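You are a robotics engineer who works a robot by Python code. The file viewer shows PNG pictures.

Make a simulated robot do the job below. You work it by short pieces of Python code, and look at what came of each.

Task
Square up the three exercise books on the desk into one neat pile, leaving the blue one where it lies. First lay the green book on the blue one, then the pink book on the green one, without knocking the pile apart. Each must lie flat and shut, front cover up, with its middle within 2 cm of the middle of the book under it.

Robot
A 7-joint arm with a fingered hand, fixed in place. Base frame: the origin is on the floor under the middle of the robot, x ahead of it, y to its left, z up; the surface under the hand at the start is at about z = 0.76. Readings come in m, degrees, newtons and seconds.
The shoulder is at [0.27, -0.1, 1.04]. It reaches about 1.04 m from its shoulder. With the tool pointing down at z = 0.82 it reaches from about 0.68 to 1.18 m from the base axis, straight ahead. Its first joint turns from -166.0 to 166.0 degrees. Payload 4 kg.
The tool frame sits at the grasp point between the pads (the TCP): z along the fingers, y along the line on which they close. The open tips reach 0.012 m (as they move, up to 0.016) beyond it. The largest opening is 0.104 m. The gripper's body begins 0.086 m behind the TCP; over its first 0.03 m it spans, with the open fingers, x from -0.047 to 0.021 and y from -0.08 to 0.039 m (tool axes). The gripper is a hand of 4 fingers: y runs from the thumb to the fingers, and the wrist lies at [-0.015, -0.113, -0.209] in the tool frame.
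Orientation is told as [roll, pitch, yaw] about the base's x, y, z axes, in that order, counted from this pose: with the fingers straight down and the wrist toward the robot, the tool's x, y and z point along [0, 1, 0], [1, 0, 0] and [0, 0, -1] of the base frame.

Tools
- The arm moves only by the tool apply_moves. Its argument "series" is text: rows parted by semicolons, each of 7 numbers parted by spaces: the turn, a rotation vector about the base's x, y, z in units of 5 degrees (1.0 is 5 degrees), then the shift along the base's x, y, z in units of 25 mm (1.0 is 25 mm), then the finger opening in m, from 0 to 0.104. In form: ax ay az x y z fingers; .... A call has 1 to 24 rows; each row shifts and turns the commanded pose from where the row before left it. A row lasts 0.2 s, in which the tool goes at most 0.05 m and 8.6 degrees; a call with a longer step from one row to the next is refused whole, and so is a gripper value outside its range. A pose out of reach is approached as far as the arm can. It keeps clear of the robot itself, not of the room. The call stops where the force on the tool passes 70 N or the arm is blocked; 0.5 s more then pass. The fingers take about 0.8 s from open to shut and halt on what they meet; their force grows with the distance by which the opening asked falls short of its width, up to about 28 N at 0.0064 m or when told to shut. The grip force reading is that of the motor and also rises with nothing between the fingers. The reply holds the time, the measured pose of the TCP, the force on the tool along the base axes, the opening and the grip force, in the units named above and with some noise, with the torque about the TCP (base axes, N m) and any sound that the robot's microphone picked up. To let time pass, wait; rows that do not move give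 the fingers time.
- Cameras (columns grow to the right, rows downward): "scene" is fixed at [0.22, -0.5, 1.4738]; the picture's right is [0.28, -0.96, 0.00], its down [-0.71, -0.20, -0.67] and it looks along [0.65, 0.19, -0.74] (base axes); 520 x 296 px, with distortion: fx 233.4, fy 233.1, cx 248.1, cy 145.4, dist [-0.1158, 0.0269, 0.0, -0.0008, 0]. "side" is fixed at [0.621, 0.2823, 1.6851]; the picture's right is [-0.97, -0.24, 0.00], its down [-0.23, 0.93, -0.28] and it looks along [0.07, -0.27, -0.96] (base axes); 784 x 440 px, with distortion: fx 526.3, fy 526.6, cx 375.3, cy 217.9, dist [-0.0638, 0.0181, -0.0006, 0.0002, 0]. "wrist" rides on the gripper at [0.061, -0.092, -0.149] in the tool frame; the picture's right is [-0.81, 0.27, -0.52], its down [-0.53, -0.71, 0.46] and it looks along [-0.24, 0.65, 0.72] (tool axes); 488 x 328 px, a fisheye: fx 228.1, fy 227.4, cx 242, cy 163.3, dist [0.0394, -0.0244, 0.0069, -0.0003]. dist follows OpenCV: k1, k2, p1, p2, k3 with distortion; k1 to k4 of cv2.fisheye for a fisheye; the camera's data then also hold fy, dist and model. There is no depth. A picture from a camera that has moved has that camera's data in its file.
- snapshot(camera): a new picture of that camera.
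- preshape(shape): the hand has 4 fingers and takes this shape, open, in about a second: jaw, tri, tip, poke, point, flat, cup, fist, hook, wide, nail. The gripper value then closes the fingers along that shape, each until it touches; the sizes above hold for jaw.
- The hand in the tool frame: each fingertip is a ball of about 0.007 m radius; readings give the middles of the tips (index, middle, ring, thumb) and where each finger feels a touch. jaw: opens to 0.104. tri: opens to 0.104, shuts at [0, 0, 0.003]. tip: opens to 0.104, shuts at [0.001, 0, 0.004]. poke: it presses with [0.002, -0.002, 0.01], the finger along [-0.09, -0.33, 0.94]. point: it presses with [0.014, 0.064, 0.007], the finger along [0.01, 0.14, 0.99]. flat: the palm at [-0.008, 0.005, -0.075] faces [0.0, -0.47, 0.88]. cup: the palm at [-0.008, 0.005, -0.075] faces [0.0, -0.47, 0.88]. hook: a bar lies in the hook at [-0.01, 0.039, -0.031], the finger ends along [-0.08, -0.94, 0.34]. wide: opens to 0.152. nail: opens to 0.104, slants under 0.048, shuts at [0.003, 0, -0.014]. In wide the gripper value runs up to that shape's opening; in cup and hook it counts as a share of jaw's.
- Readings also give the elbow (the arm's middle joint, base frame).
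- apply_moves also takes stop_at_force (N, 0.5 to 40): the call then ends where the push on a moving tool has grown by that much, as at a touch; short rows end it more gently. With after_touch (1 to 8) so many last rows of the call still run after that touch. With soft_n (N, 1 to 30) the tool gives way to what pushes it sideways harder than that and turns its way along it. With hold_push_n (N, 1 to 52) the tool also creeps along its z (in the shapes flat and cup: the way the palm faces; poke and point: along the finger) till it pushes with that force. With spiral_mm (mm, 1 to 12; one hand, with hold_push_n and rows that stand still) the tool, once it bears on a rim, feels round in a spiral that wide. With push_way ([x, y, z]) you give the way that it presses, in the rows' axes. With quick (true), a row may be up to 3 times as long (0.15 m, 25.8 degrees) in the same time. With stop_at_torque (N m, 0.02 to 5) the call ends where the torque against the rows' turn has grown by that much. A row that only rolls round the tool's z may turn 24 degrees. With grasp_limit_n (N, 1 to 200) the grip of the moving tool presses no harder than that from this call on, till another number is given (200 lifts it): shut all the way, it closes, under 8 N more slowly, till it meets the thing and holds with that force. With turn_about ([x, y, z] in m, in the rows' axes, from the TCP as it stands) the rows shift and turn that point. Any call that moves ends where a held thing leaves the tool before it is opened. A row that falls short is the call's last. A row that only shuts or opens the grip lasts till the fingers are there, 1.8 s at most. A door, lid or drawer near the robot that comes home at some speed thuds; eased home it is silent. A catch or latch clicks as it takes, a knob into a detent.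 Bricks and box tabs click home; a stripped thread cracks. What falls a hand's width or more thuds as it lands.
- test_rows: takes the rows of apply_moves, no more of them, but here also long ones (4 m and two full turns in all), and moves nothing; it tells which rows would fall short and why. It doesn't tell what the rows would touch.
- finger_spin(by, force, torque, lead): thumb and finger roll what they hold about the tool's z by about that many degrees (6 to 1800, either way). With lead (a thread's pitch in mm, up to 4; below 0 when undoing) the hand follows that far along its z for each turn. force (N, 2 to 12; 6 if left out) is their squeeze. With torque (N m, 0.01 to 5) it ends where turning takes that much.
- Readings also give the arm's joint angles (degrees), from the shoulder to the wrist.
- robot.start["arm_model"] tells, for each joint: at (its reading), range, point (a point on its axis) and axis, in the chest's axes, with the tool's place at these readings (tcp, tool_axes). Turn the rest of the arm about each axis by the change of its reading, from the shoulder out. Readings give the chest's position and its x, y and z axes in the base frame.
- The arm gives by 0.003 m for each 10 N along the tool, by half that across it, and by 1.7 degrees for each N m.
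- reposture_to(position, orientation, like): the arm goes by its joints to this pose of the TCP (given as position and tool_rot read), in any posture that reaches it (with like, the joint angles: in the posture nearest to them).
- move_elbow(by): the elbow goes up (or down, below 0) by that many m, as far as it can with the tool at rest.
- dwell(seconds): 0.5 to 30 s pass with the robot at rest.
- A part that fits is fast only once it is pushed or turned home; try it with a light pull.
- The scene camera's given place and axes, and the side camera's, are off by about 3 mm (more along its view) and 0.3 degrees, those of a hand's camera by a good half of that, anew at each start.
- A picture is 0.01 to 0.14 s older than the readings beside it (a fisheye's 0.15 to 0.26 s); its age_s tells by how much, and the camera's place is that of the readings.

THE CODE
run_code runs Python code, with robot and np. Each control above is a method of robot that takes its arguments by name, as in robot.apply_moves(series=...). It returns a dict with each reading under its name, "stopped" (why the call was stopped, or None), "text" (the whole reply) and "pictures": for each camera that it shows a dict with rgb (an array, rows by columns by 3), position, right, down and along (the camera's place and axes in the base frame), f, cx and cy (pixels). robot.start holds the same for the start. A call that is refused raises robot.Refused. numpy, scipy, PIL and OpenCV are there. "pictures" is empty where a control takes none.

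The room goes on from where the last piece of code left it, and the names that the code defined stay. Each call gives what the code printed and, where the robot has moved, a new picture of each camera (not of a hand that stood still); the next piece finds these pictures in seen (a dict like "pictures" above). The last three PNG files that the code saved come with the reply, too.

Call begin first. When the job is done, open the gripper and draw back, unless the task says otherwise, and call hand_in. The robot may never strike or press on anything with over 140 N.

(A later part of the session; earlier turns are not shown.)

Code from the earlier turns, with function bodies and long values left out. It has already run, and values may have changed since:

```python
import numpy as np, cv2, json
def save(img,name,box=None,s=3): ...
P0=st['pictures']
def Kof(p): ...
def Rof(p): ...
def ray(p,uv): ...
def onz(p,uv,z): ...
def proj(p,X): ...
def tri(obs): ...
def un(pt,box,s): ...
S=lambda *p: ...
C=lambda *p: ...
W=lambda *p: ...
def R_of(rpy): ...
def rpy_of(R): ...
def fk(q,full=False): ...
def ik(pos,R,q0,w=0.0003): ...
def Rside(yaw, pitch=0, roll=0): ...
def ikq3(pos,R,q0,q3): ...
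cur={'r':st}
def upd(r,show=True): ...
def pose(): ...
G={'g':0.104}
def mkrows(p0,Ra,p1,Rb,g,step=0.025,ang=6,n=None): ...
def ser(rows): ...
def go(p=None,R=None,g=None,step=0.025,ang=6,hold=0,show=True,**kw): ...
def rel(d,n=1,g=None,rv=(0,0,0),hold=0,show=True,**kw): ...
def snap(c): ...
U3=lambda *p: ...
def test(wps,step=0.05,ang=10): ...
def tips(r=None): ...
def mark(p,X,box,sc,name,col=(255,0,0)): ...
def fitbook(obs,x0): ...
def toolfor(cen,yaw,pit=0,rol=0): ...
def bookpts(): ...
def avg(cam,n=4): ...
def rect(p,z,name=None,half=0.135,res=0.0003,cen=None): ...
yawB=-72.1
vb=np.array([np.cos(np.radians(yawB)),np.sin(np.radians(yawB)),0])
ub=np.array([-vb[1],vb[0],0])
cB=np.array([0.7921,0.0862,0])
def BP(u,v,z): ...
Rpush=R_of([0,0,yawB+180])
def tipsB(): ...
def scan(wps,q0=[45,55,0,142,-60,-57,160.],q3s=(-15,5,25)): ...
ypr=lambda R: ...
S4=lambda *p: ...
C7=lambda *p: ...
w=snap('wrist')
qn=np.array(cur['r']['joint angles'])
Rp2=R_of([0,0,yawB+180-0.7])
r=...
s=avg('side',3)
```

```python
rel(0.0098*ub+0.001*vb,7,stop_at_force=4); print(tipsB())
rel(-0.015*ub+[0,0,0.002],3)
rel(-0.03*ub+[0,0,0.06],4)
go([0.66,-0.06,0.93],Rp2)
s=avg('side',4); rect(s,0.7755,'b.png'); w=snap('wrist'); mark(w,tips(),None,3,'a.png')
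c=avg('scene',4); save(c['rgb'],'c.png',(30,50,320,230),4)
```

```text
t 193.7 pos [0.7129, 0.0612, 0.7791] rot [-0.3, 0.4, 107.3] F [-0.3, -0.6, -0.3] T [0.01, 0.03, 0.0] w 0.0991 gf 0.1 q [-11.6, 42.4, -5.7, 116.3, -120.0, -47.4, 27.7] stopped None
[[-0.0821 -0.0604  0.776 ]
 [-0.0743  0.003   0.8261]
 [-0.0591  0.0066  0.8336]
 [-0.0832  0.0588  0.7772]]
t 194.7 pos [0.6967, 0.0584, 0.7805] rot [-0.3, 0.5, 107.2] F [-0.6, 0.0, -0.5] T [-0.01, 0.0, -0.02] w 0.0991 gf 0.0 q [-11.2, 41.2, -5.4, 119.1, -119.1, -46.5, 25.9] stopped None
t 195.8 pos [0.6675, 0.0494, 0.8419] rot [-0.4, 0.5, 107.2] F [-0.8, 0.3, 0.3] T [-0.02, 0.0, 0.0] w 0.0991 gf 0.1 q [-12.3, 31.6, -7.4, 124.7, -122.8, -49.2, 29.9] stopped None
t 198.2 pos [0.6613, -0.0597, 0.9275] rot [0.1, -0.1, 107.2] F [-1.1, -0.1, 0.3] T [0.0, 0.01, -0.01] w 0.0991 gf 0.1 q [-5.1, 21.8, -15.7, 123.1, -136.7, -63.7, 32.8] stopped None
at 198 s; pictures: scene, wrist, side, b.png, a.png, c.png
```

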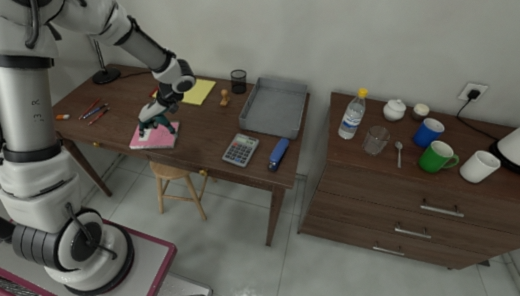

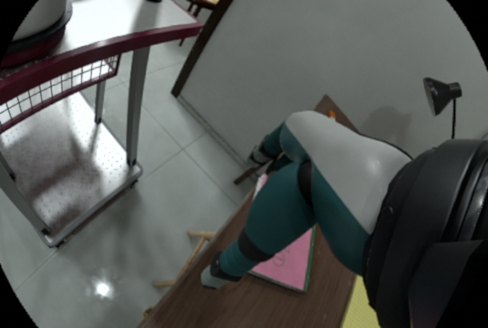

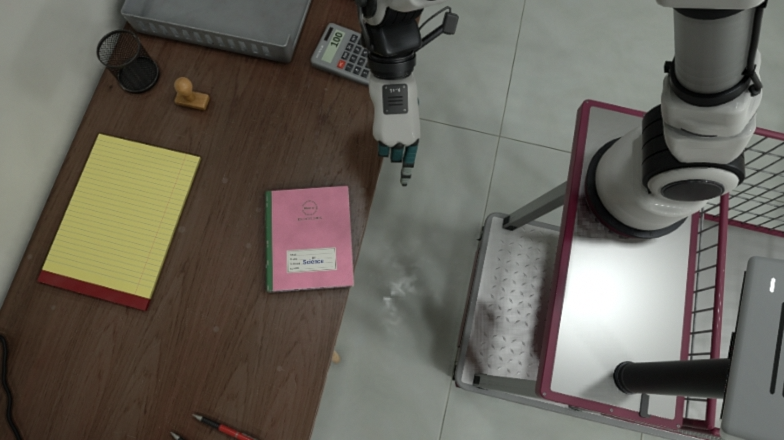

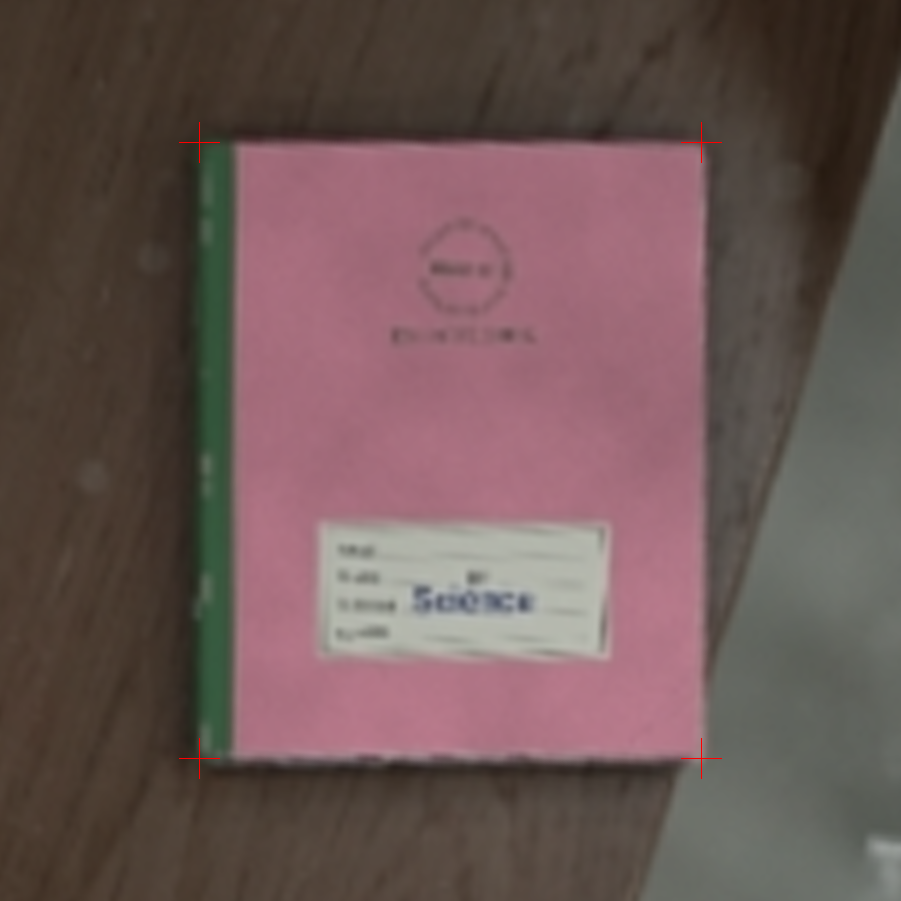

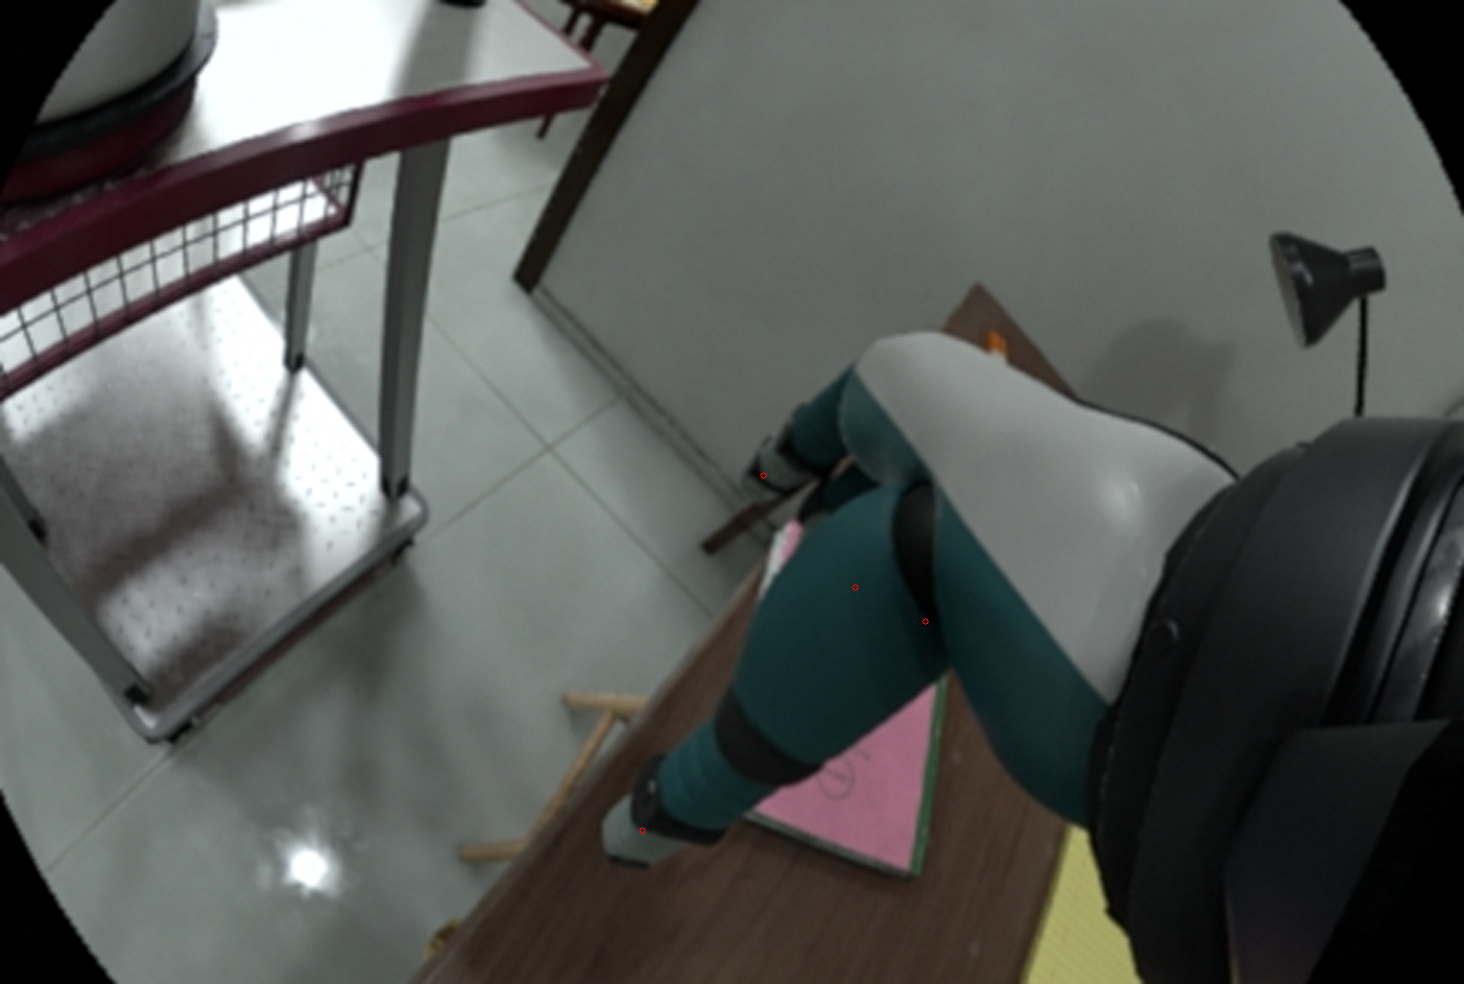

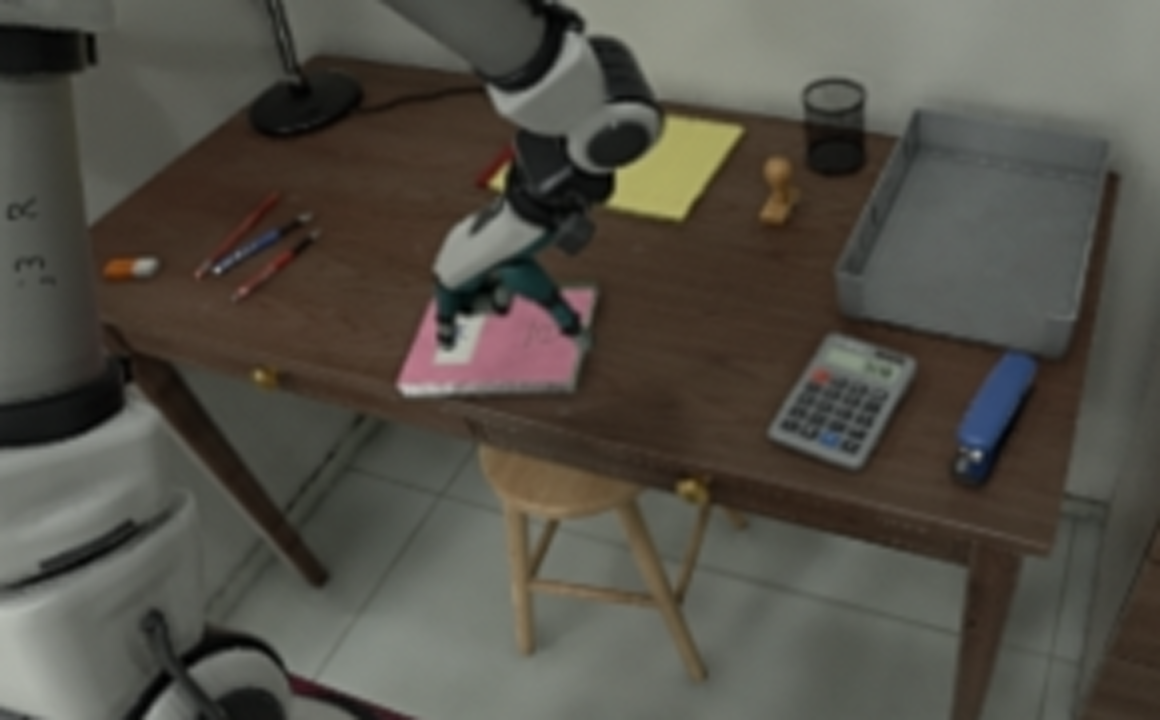

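```python
go([0.68,-0.16,1.0],R_of([0,0,60]),step=0.02,ang=5)
r=upd(robot.preshape(shape='jaw')); rel([0,0,0],1,g=0.104,hold=1)
upd(robot.dwell(seconds=2))
s=avg('side',3); rect(s,0.7755,'b.png'); w=avg('wrist',3); save(w['rgb'],'a.png',None,3)
c=avg('scene',3); save(np.vstack([P0['scene']['rgb'][50:200,20:520],c['rgb'][50:200,20:520]]),'c.png',None,3)
```

```text
t 200.7 pos [0.6798, -0.1591, 1.0011] rot [0.3, -0.2, 60.0] F [-0.1, 0.4, 0.3] T [0.02, 0.01, 0.01] w 0.0991 gf 0.0 q [0.6, 10.3, -26.2, 126.1, -126.9, -56.2, 58.2] stopped None
t 201.6 pos [0.6801, -0.16, 1.0004] rot [0.2, -0.2, 60.2] F [-1.3, 0.6, -1.3] T [0.01, 0.02, 0.0] w 0.0949 gf 0.0 q [0.6, 10.4, -26.1, 126.0, -127.0, -56.2, 58.3] stopped None
t 202.2 pos [0.6801, -0.16, 1.0004] rot [0.2, -0.2, 60.2] F [-0.3, 0.3, -0.3] T [0.01, -0.03, -0.01] w 0.0983 gf 0.0 q [0.6, 10.4, -26.1, 126.0, -127.0, -56.2, 58.3] stopped None
t 204.2 pos [0.6801, -0.16, 1.0005] rot [0.2, -0.2, 60.2] F [0.9, -0.9, 0.7] T [-0.02, -0.01, 0.03] w 0.0983 gf 0.0 q [0.6, 10.4, -26.1, 126.0, -127.0, -56.2, 58.3] stopped None
at 204 s; pictures: scene, wrist, side, b.png, a.png, c.png
```

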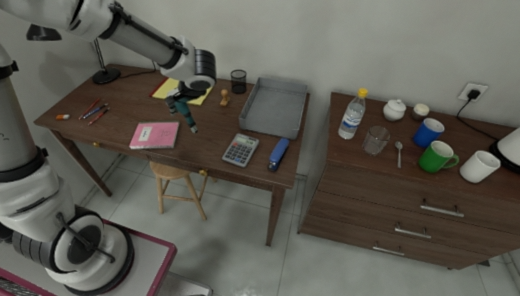

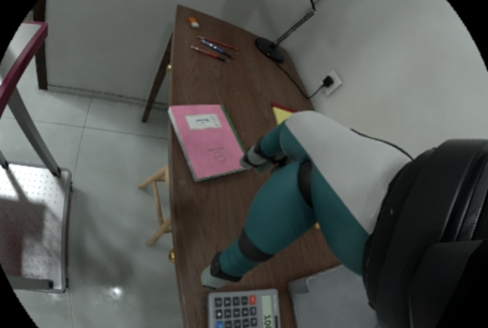

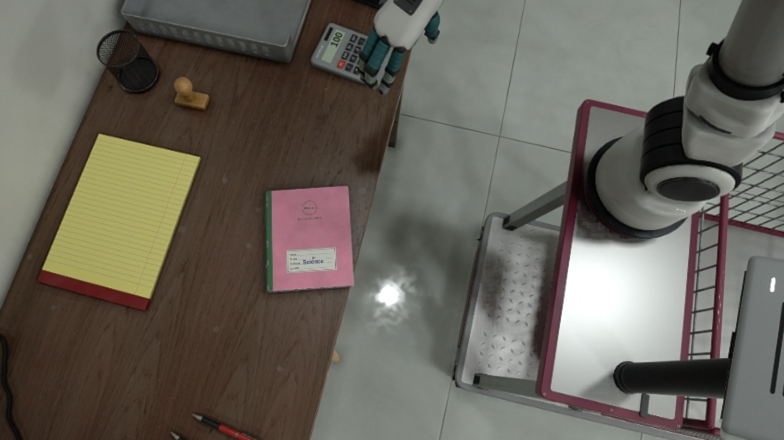

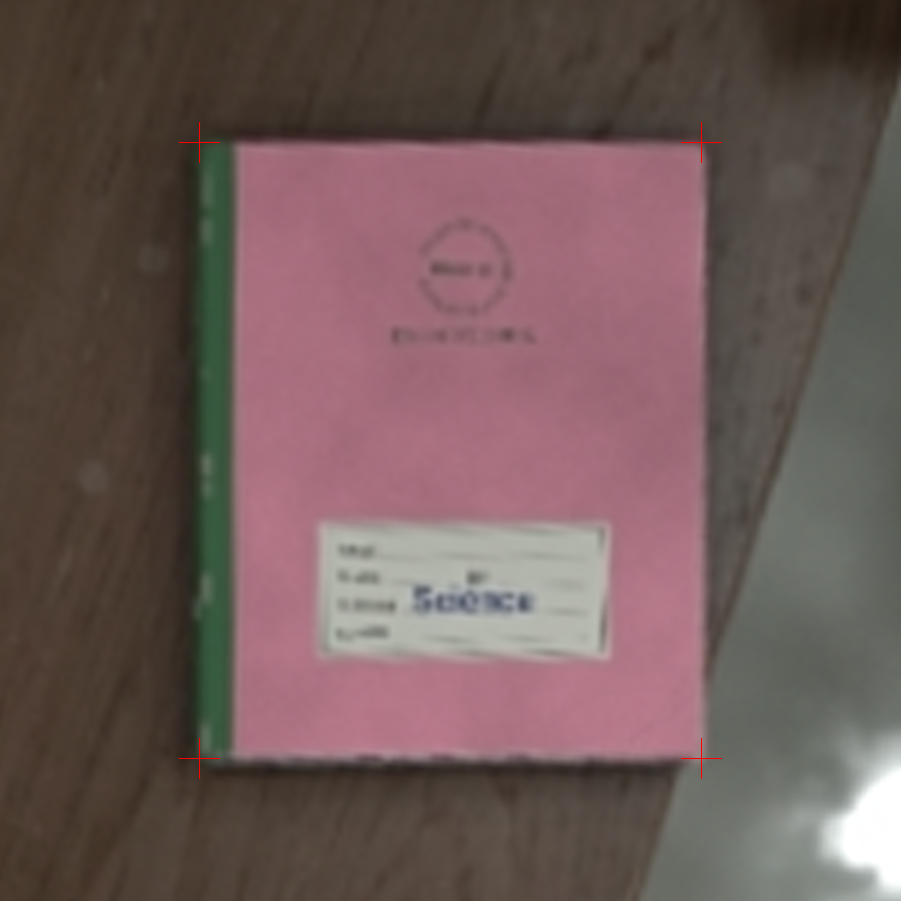

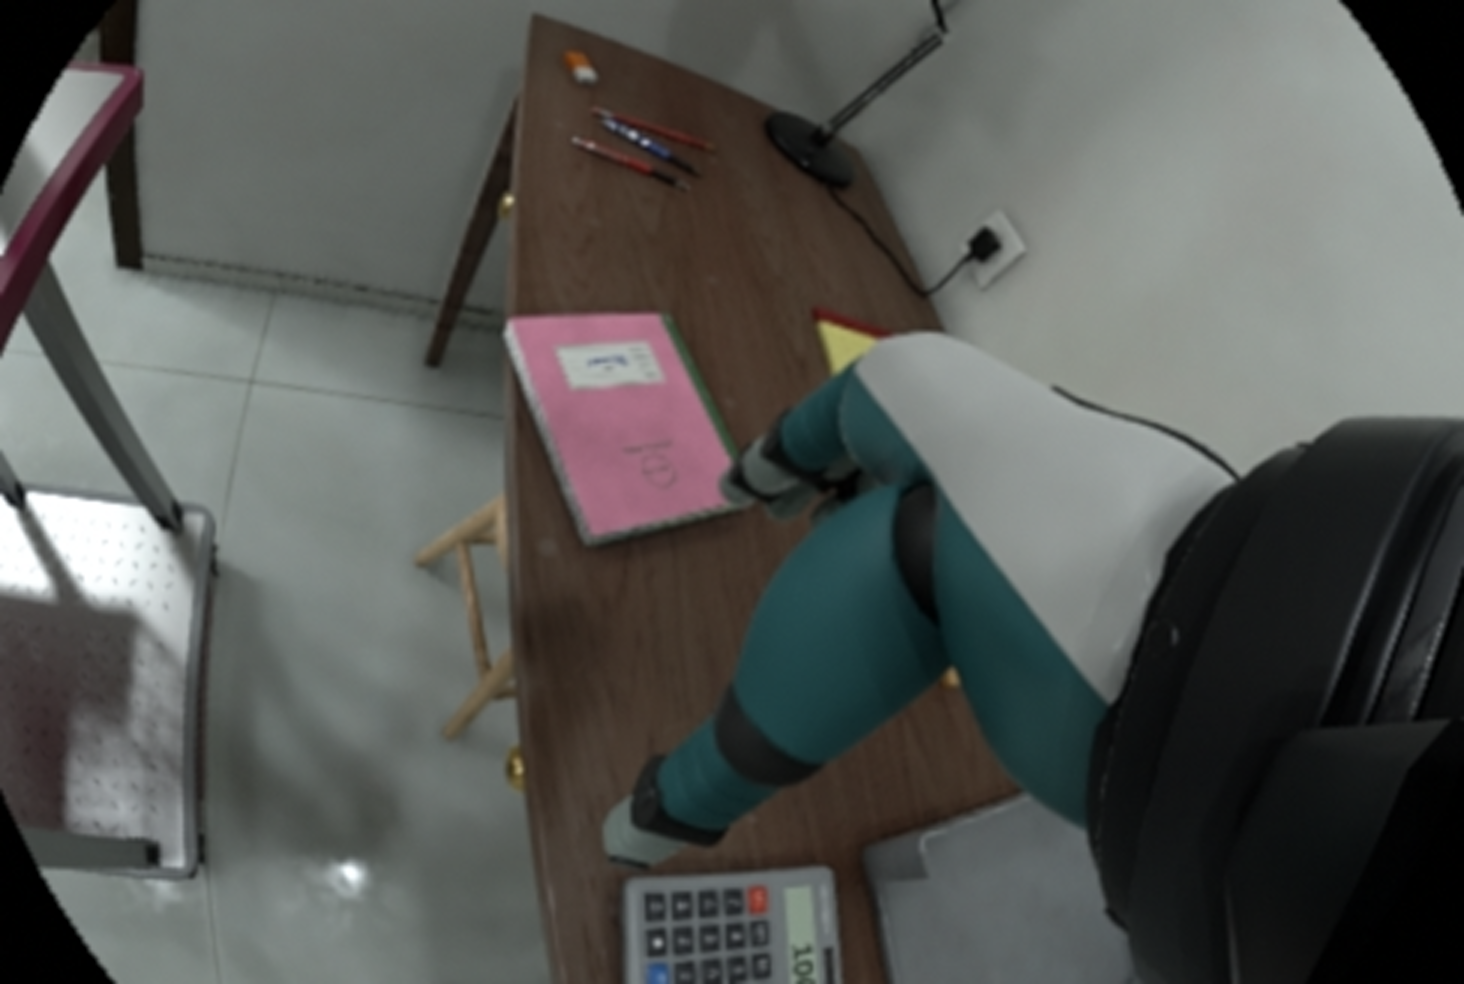

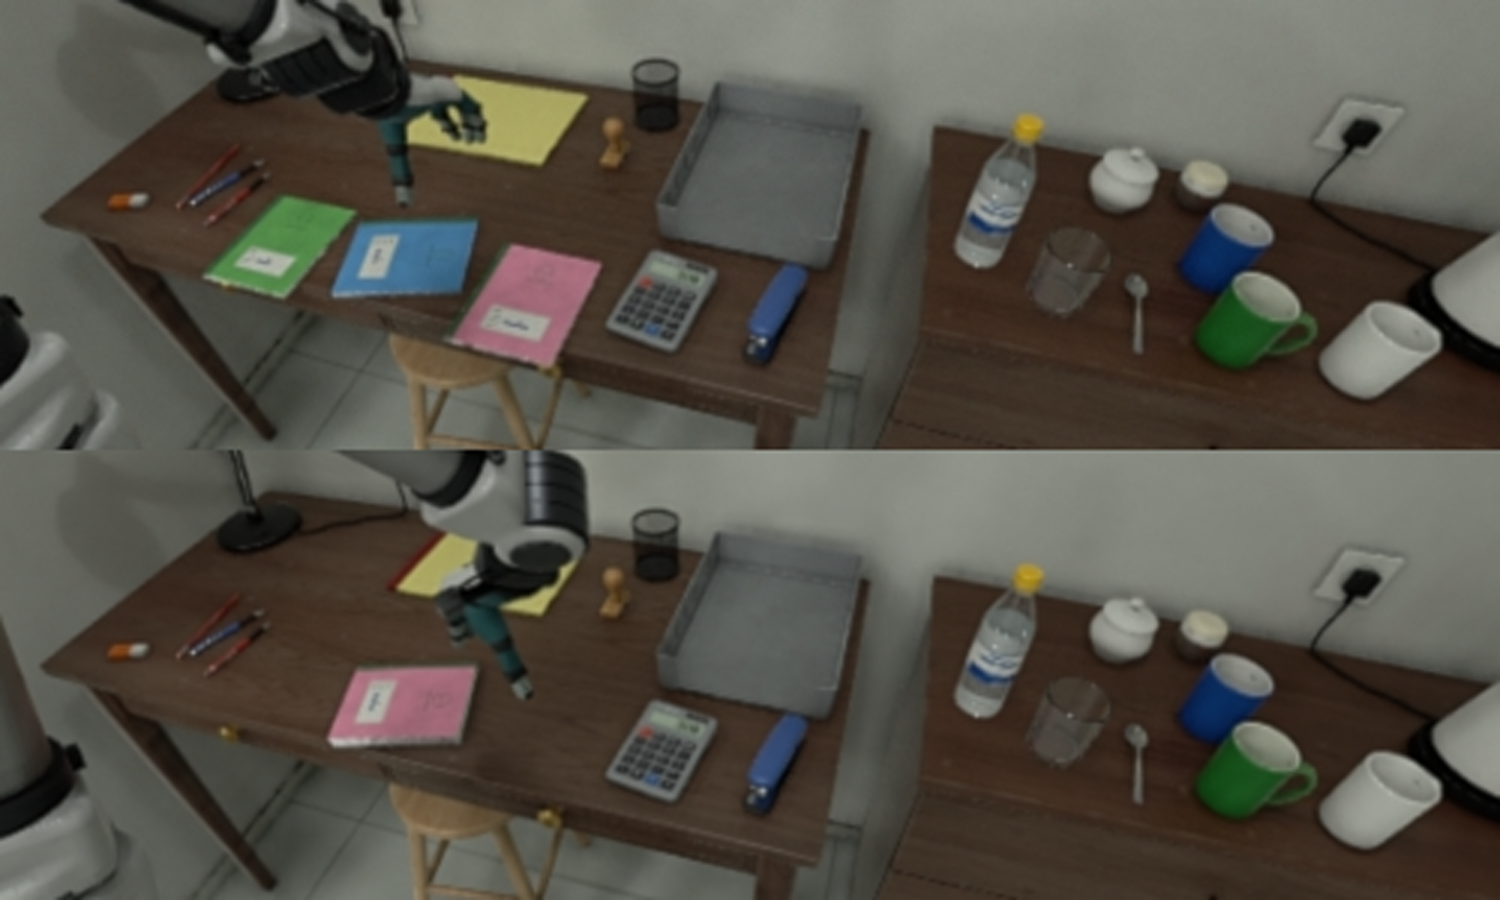

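Request:
hand_in()

```text
Handed in.
```

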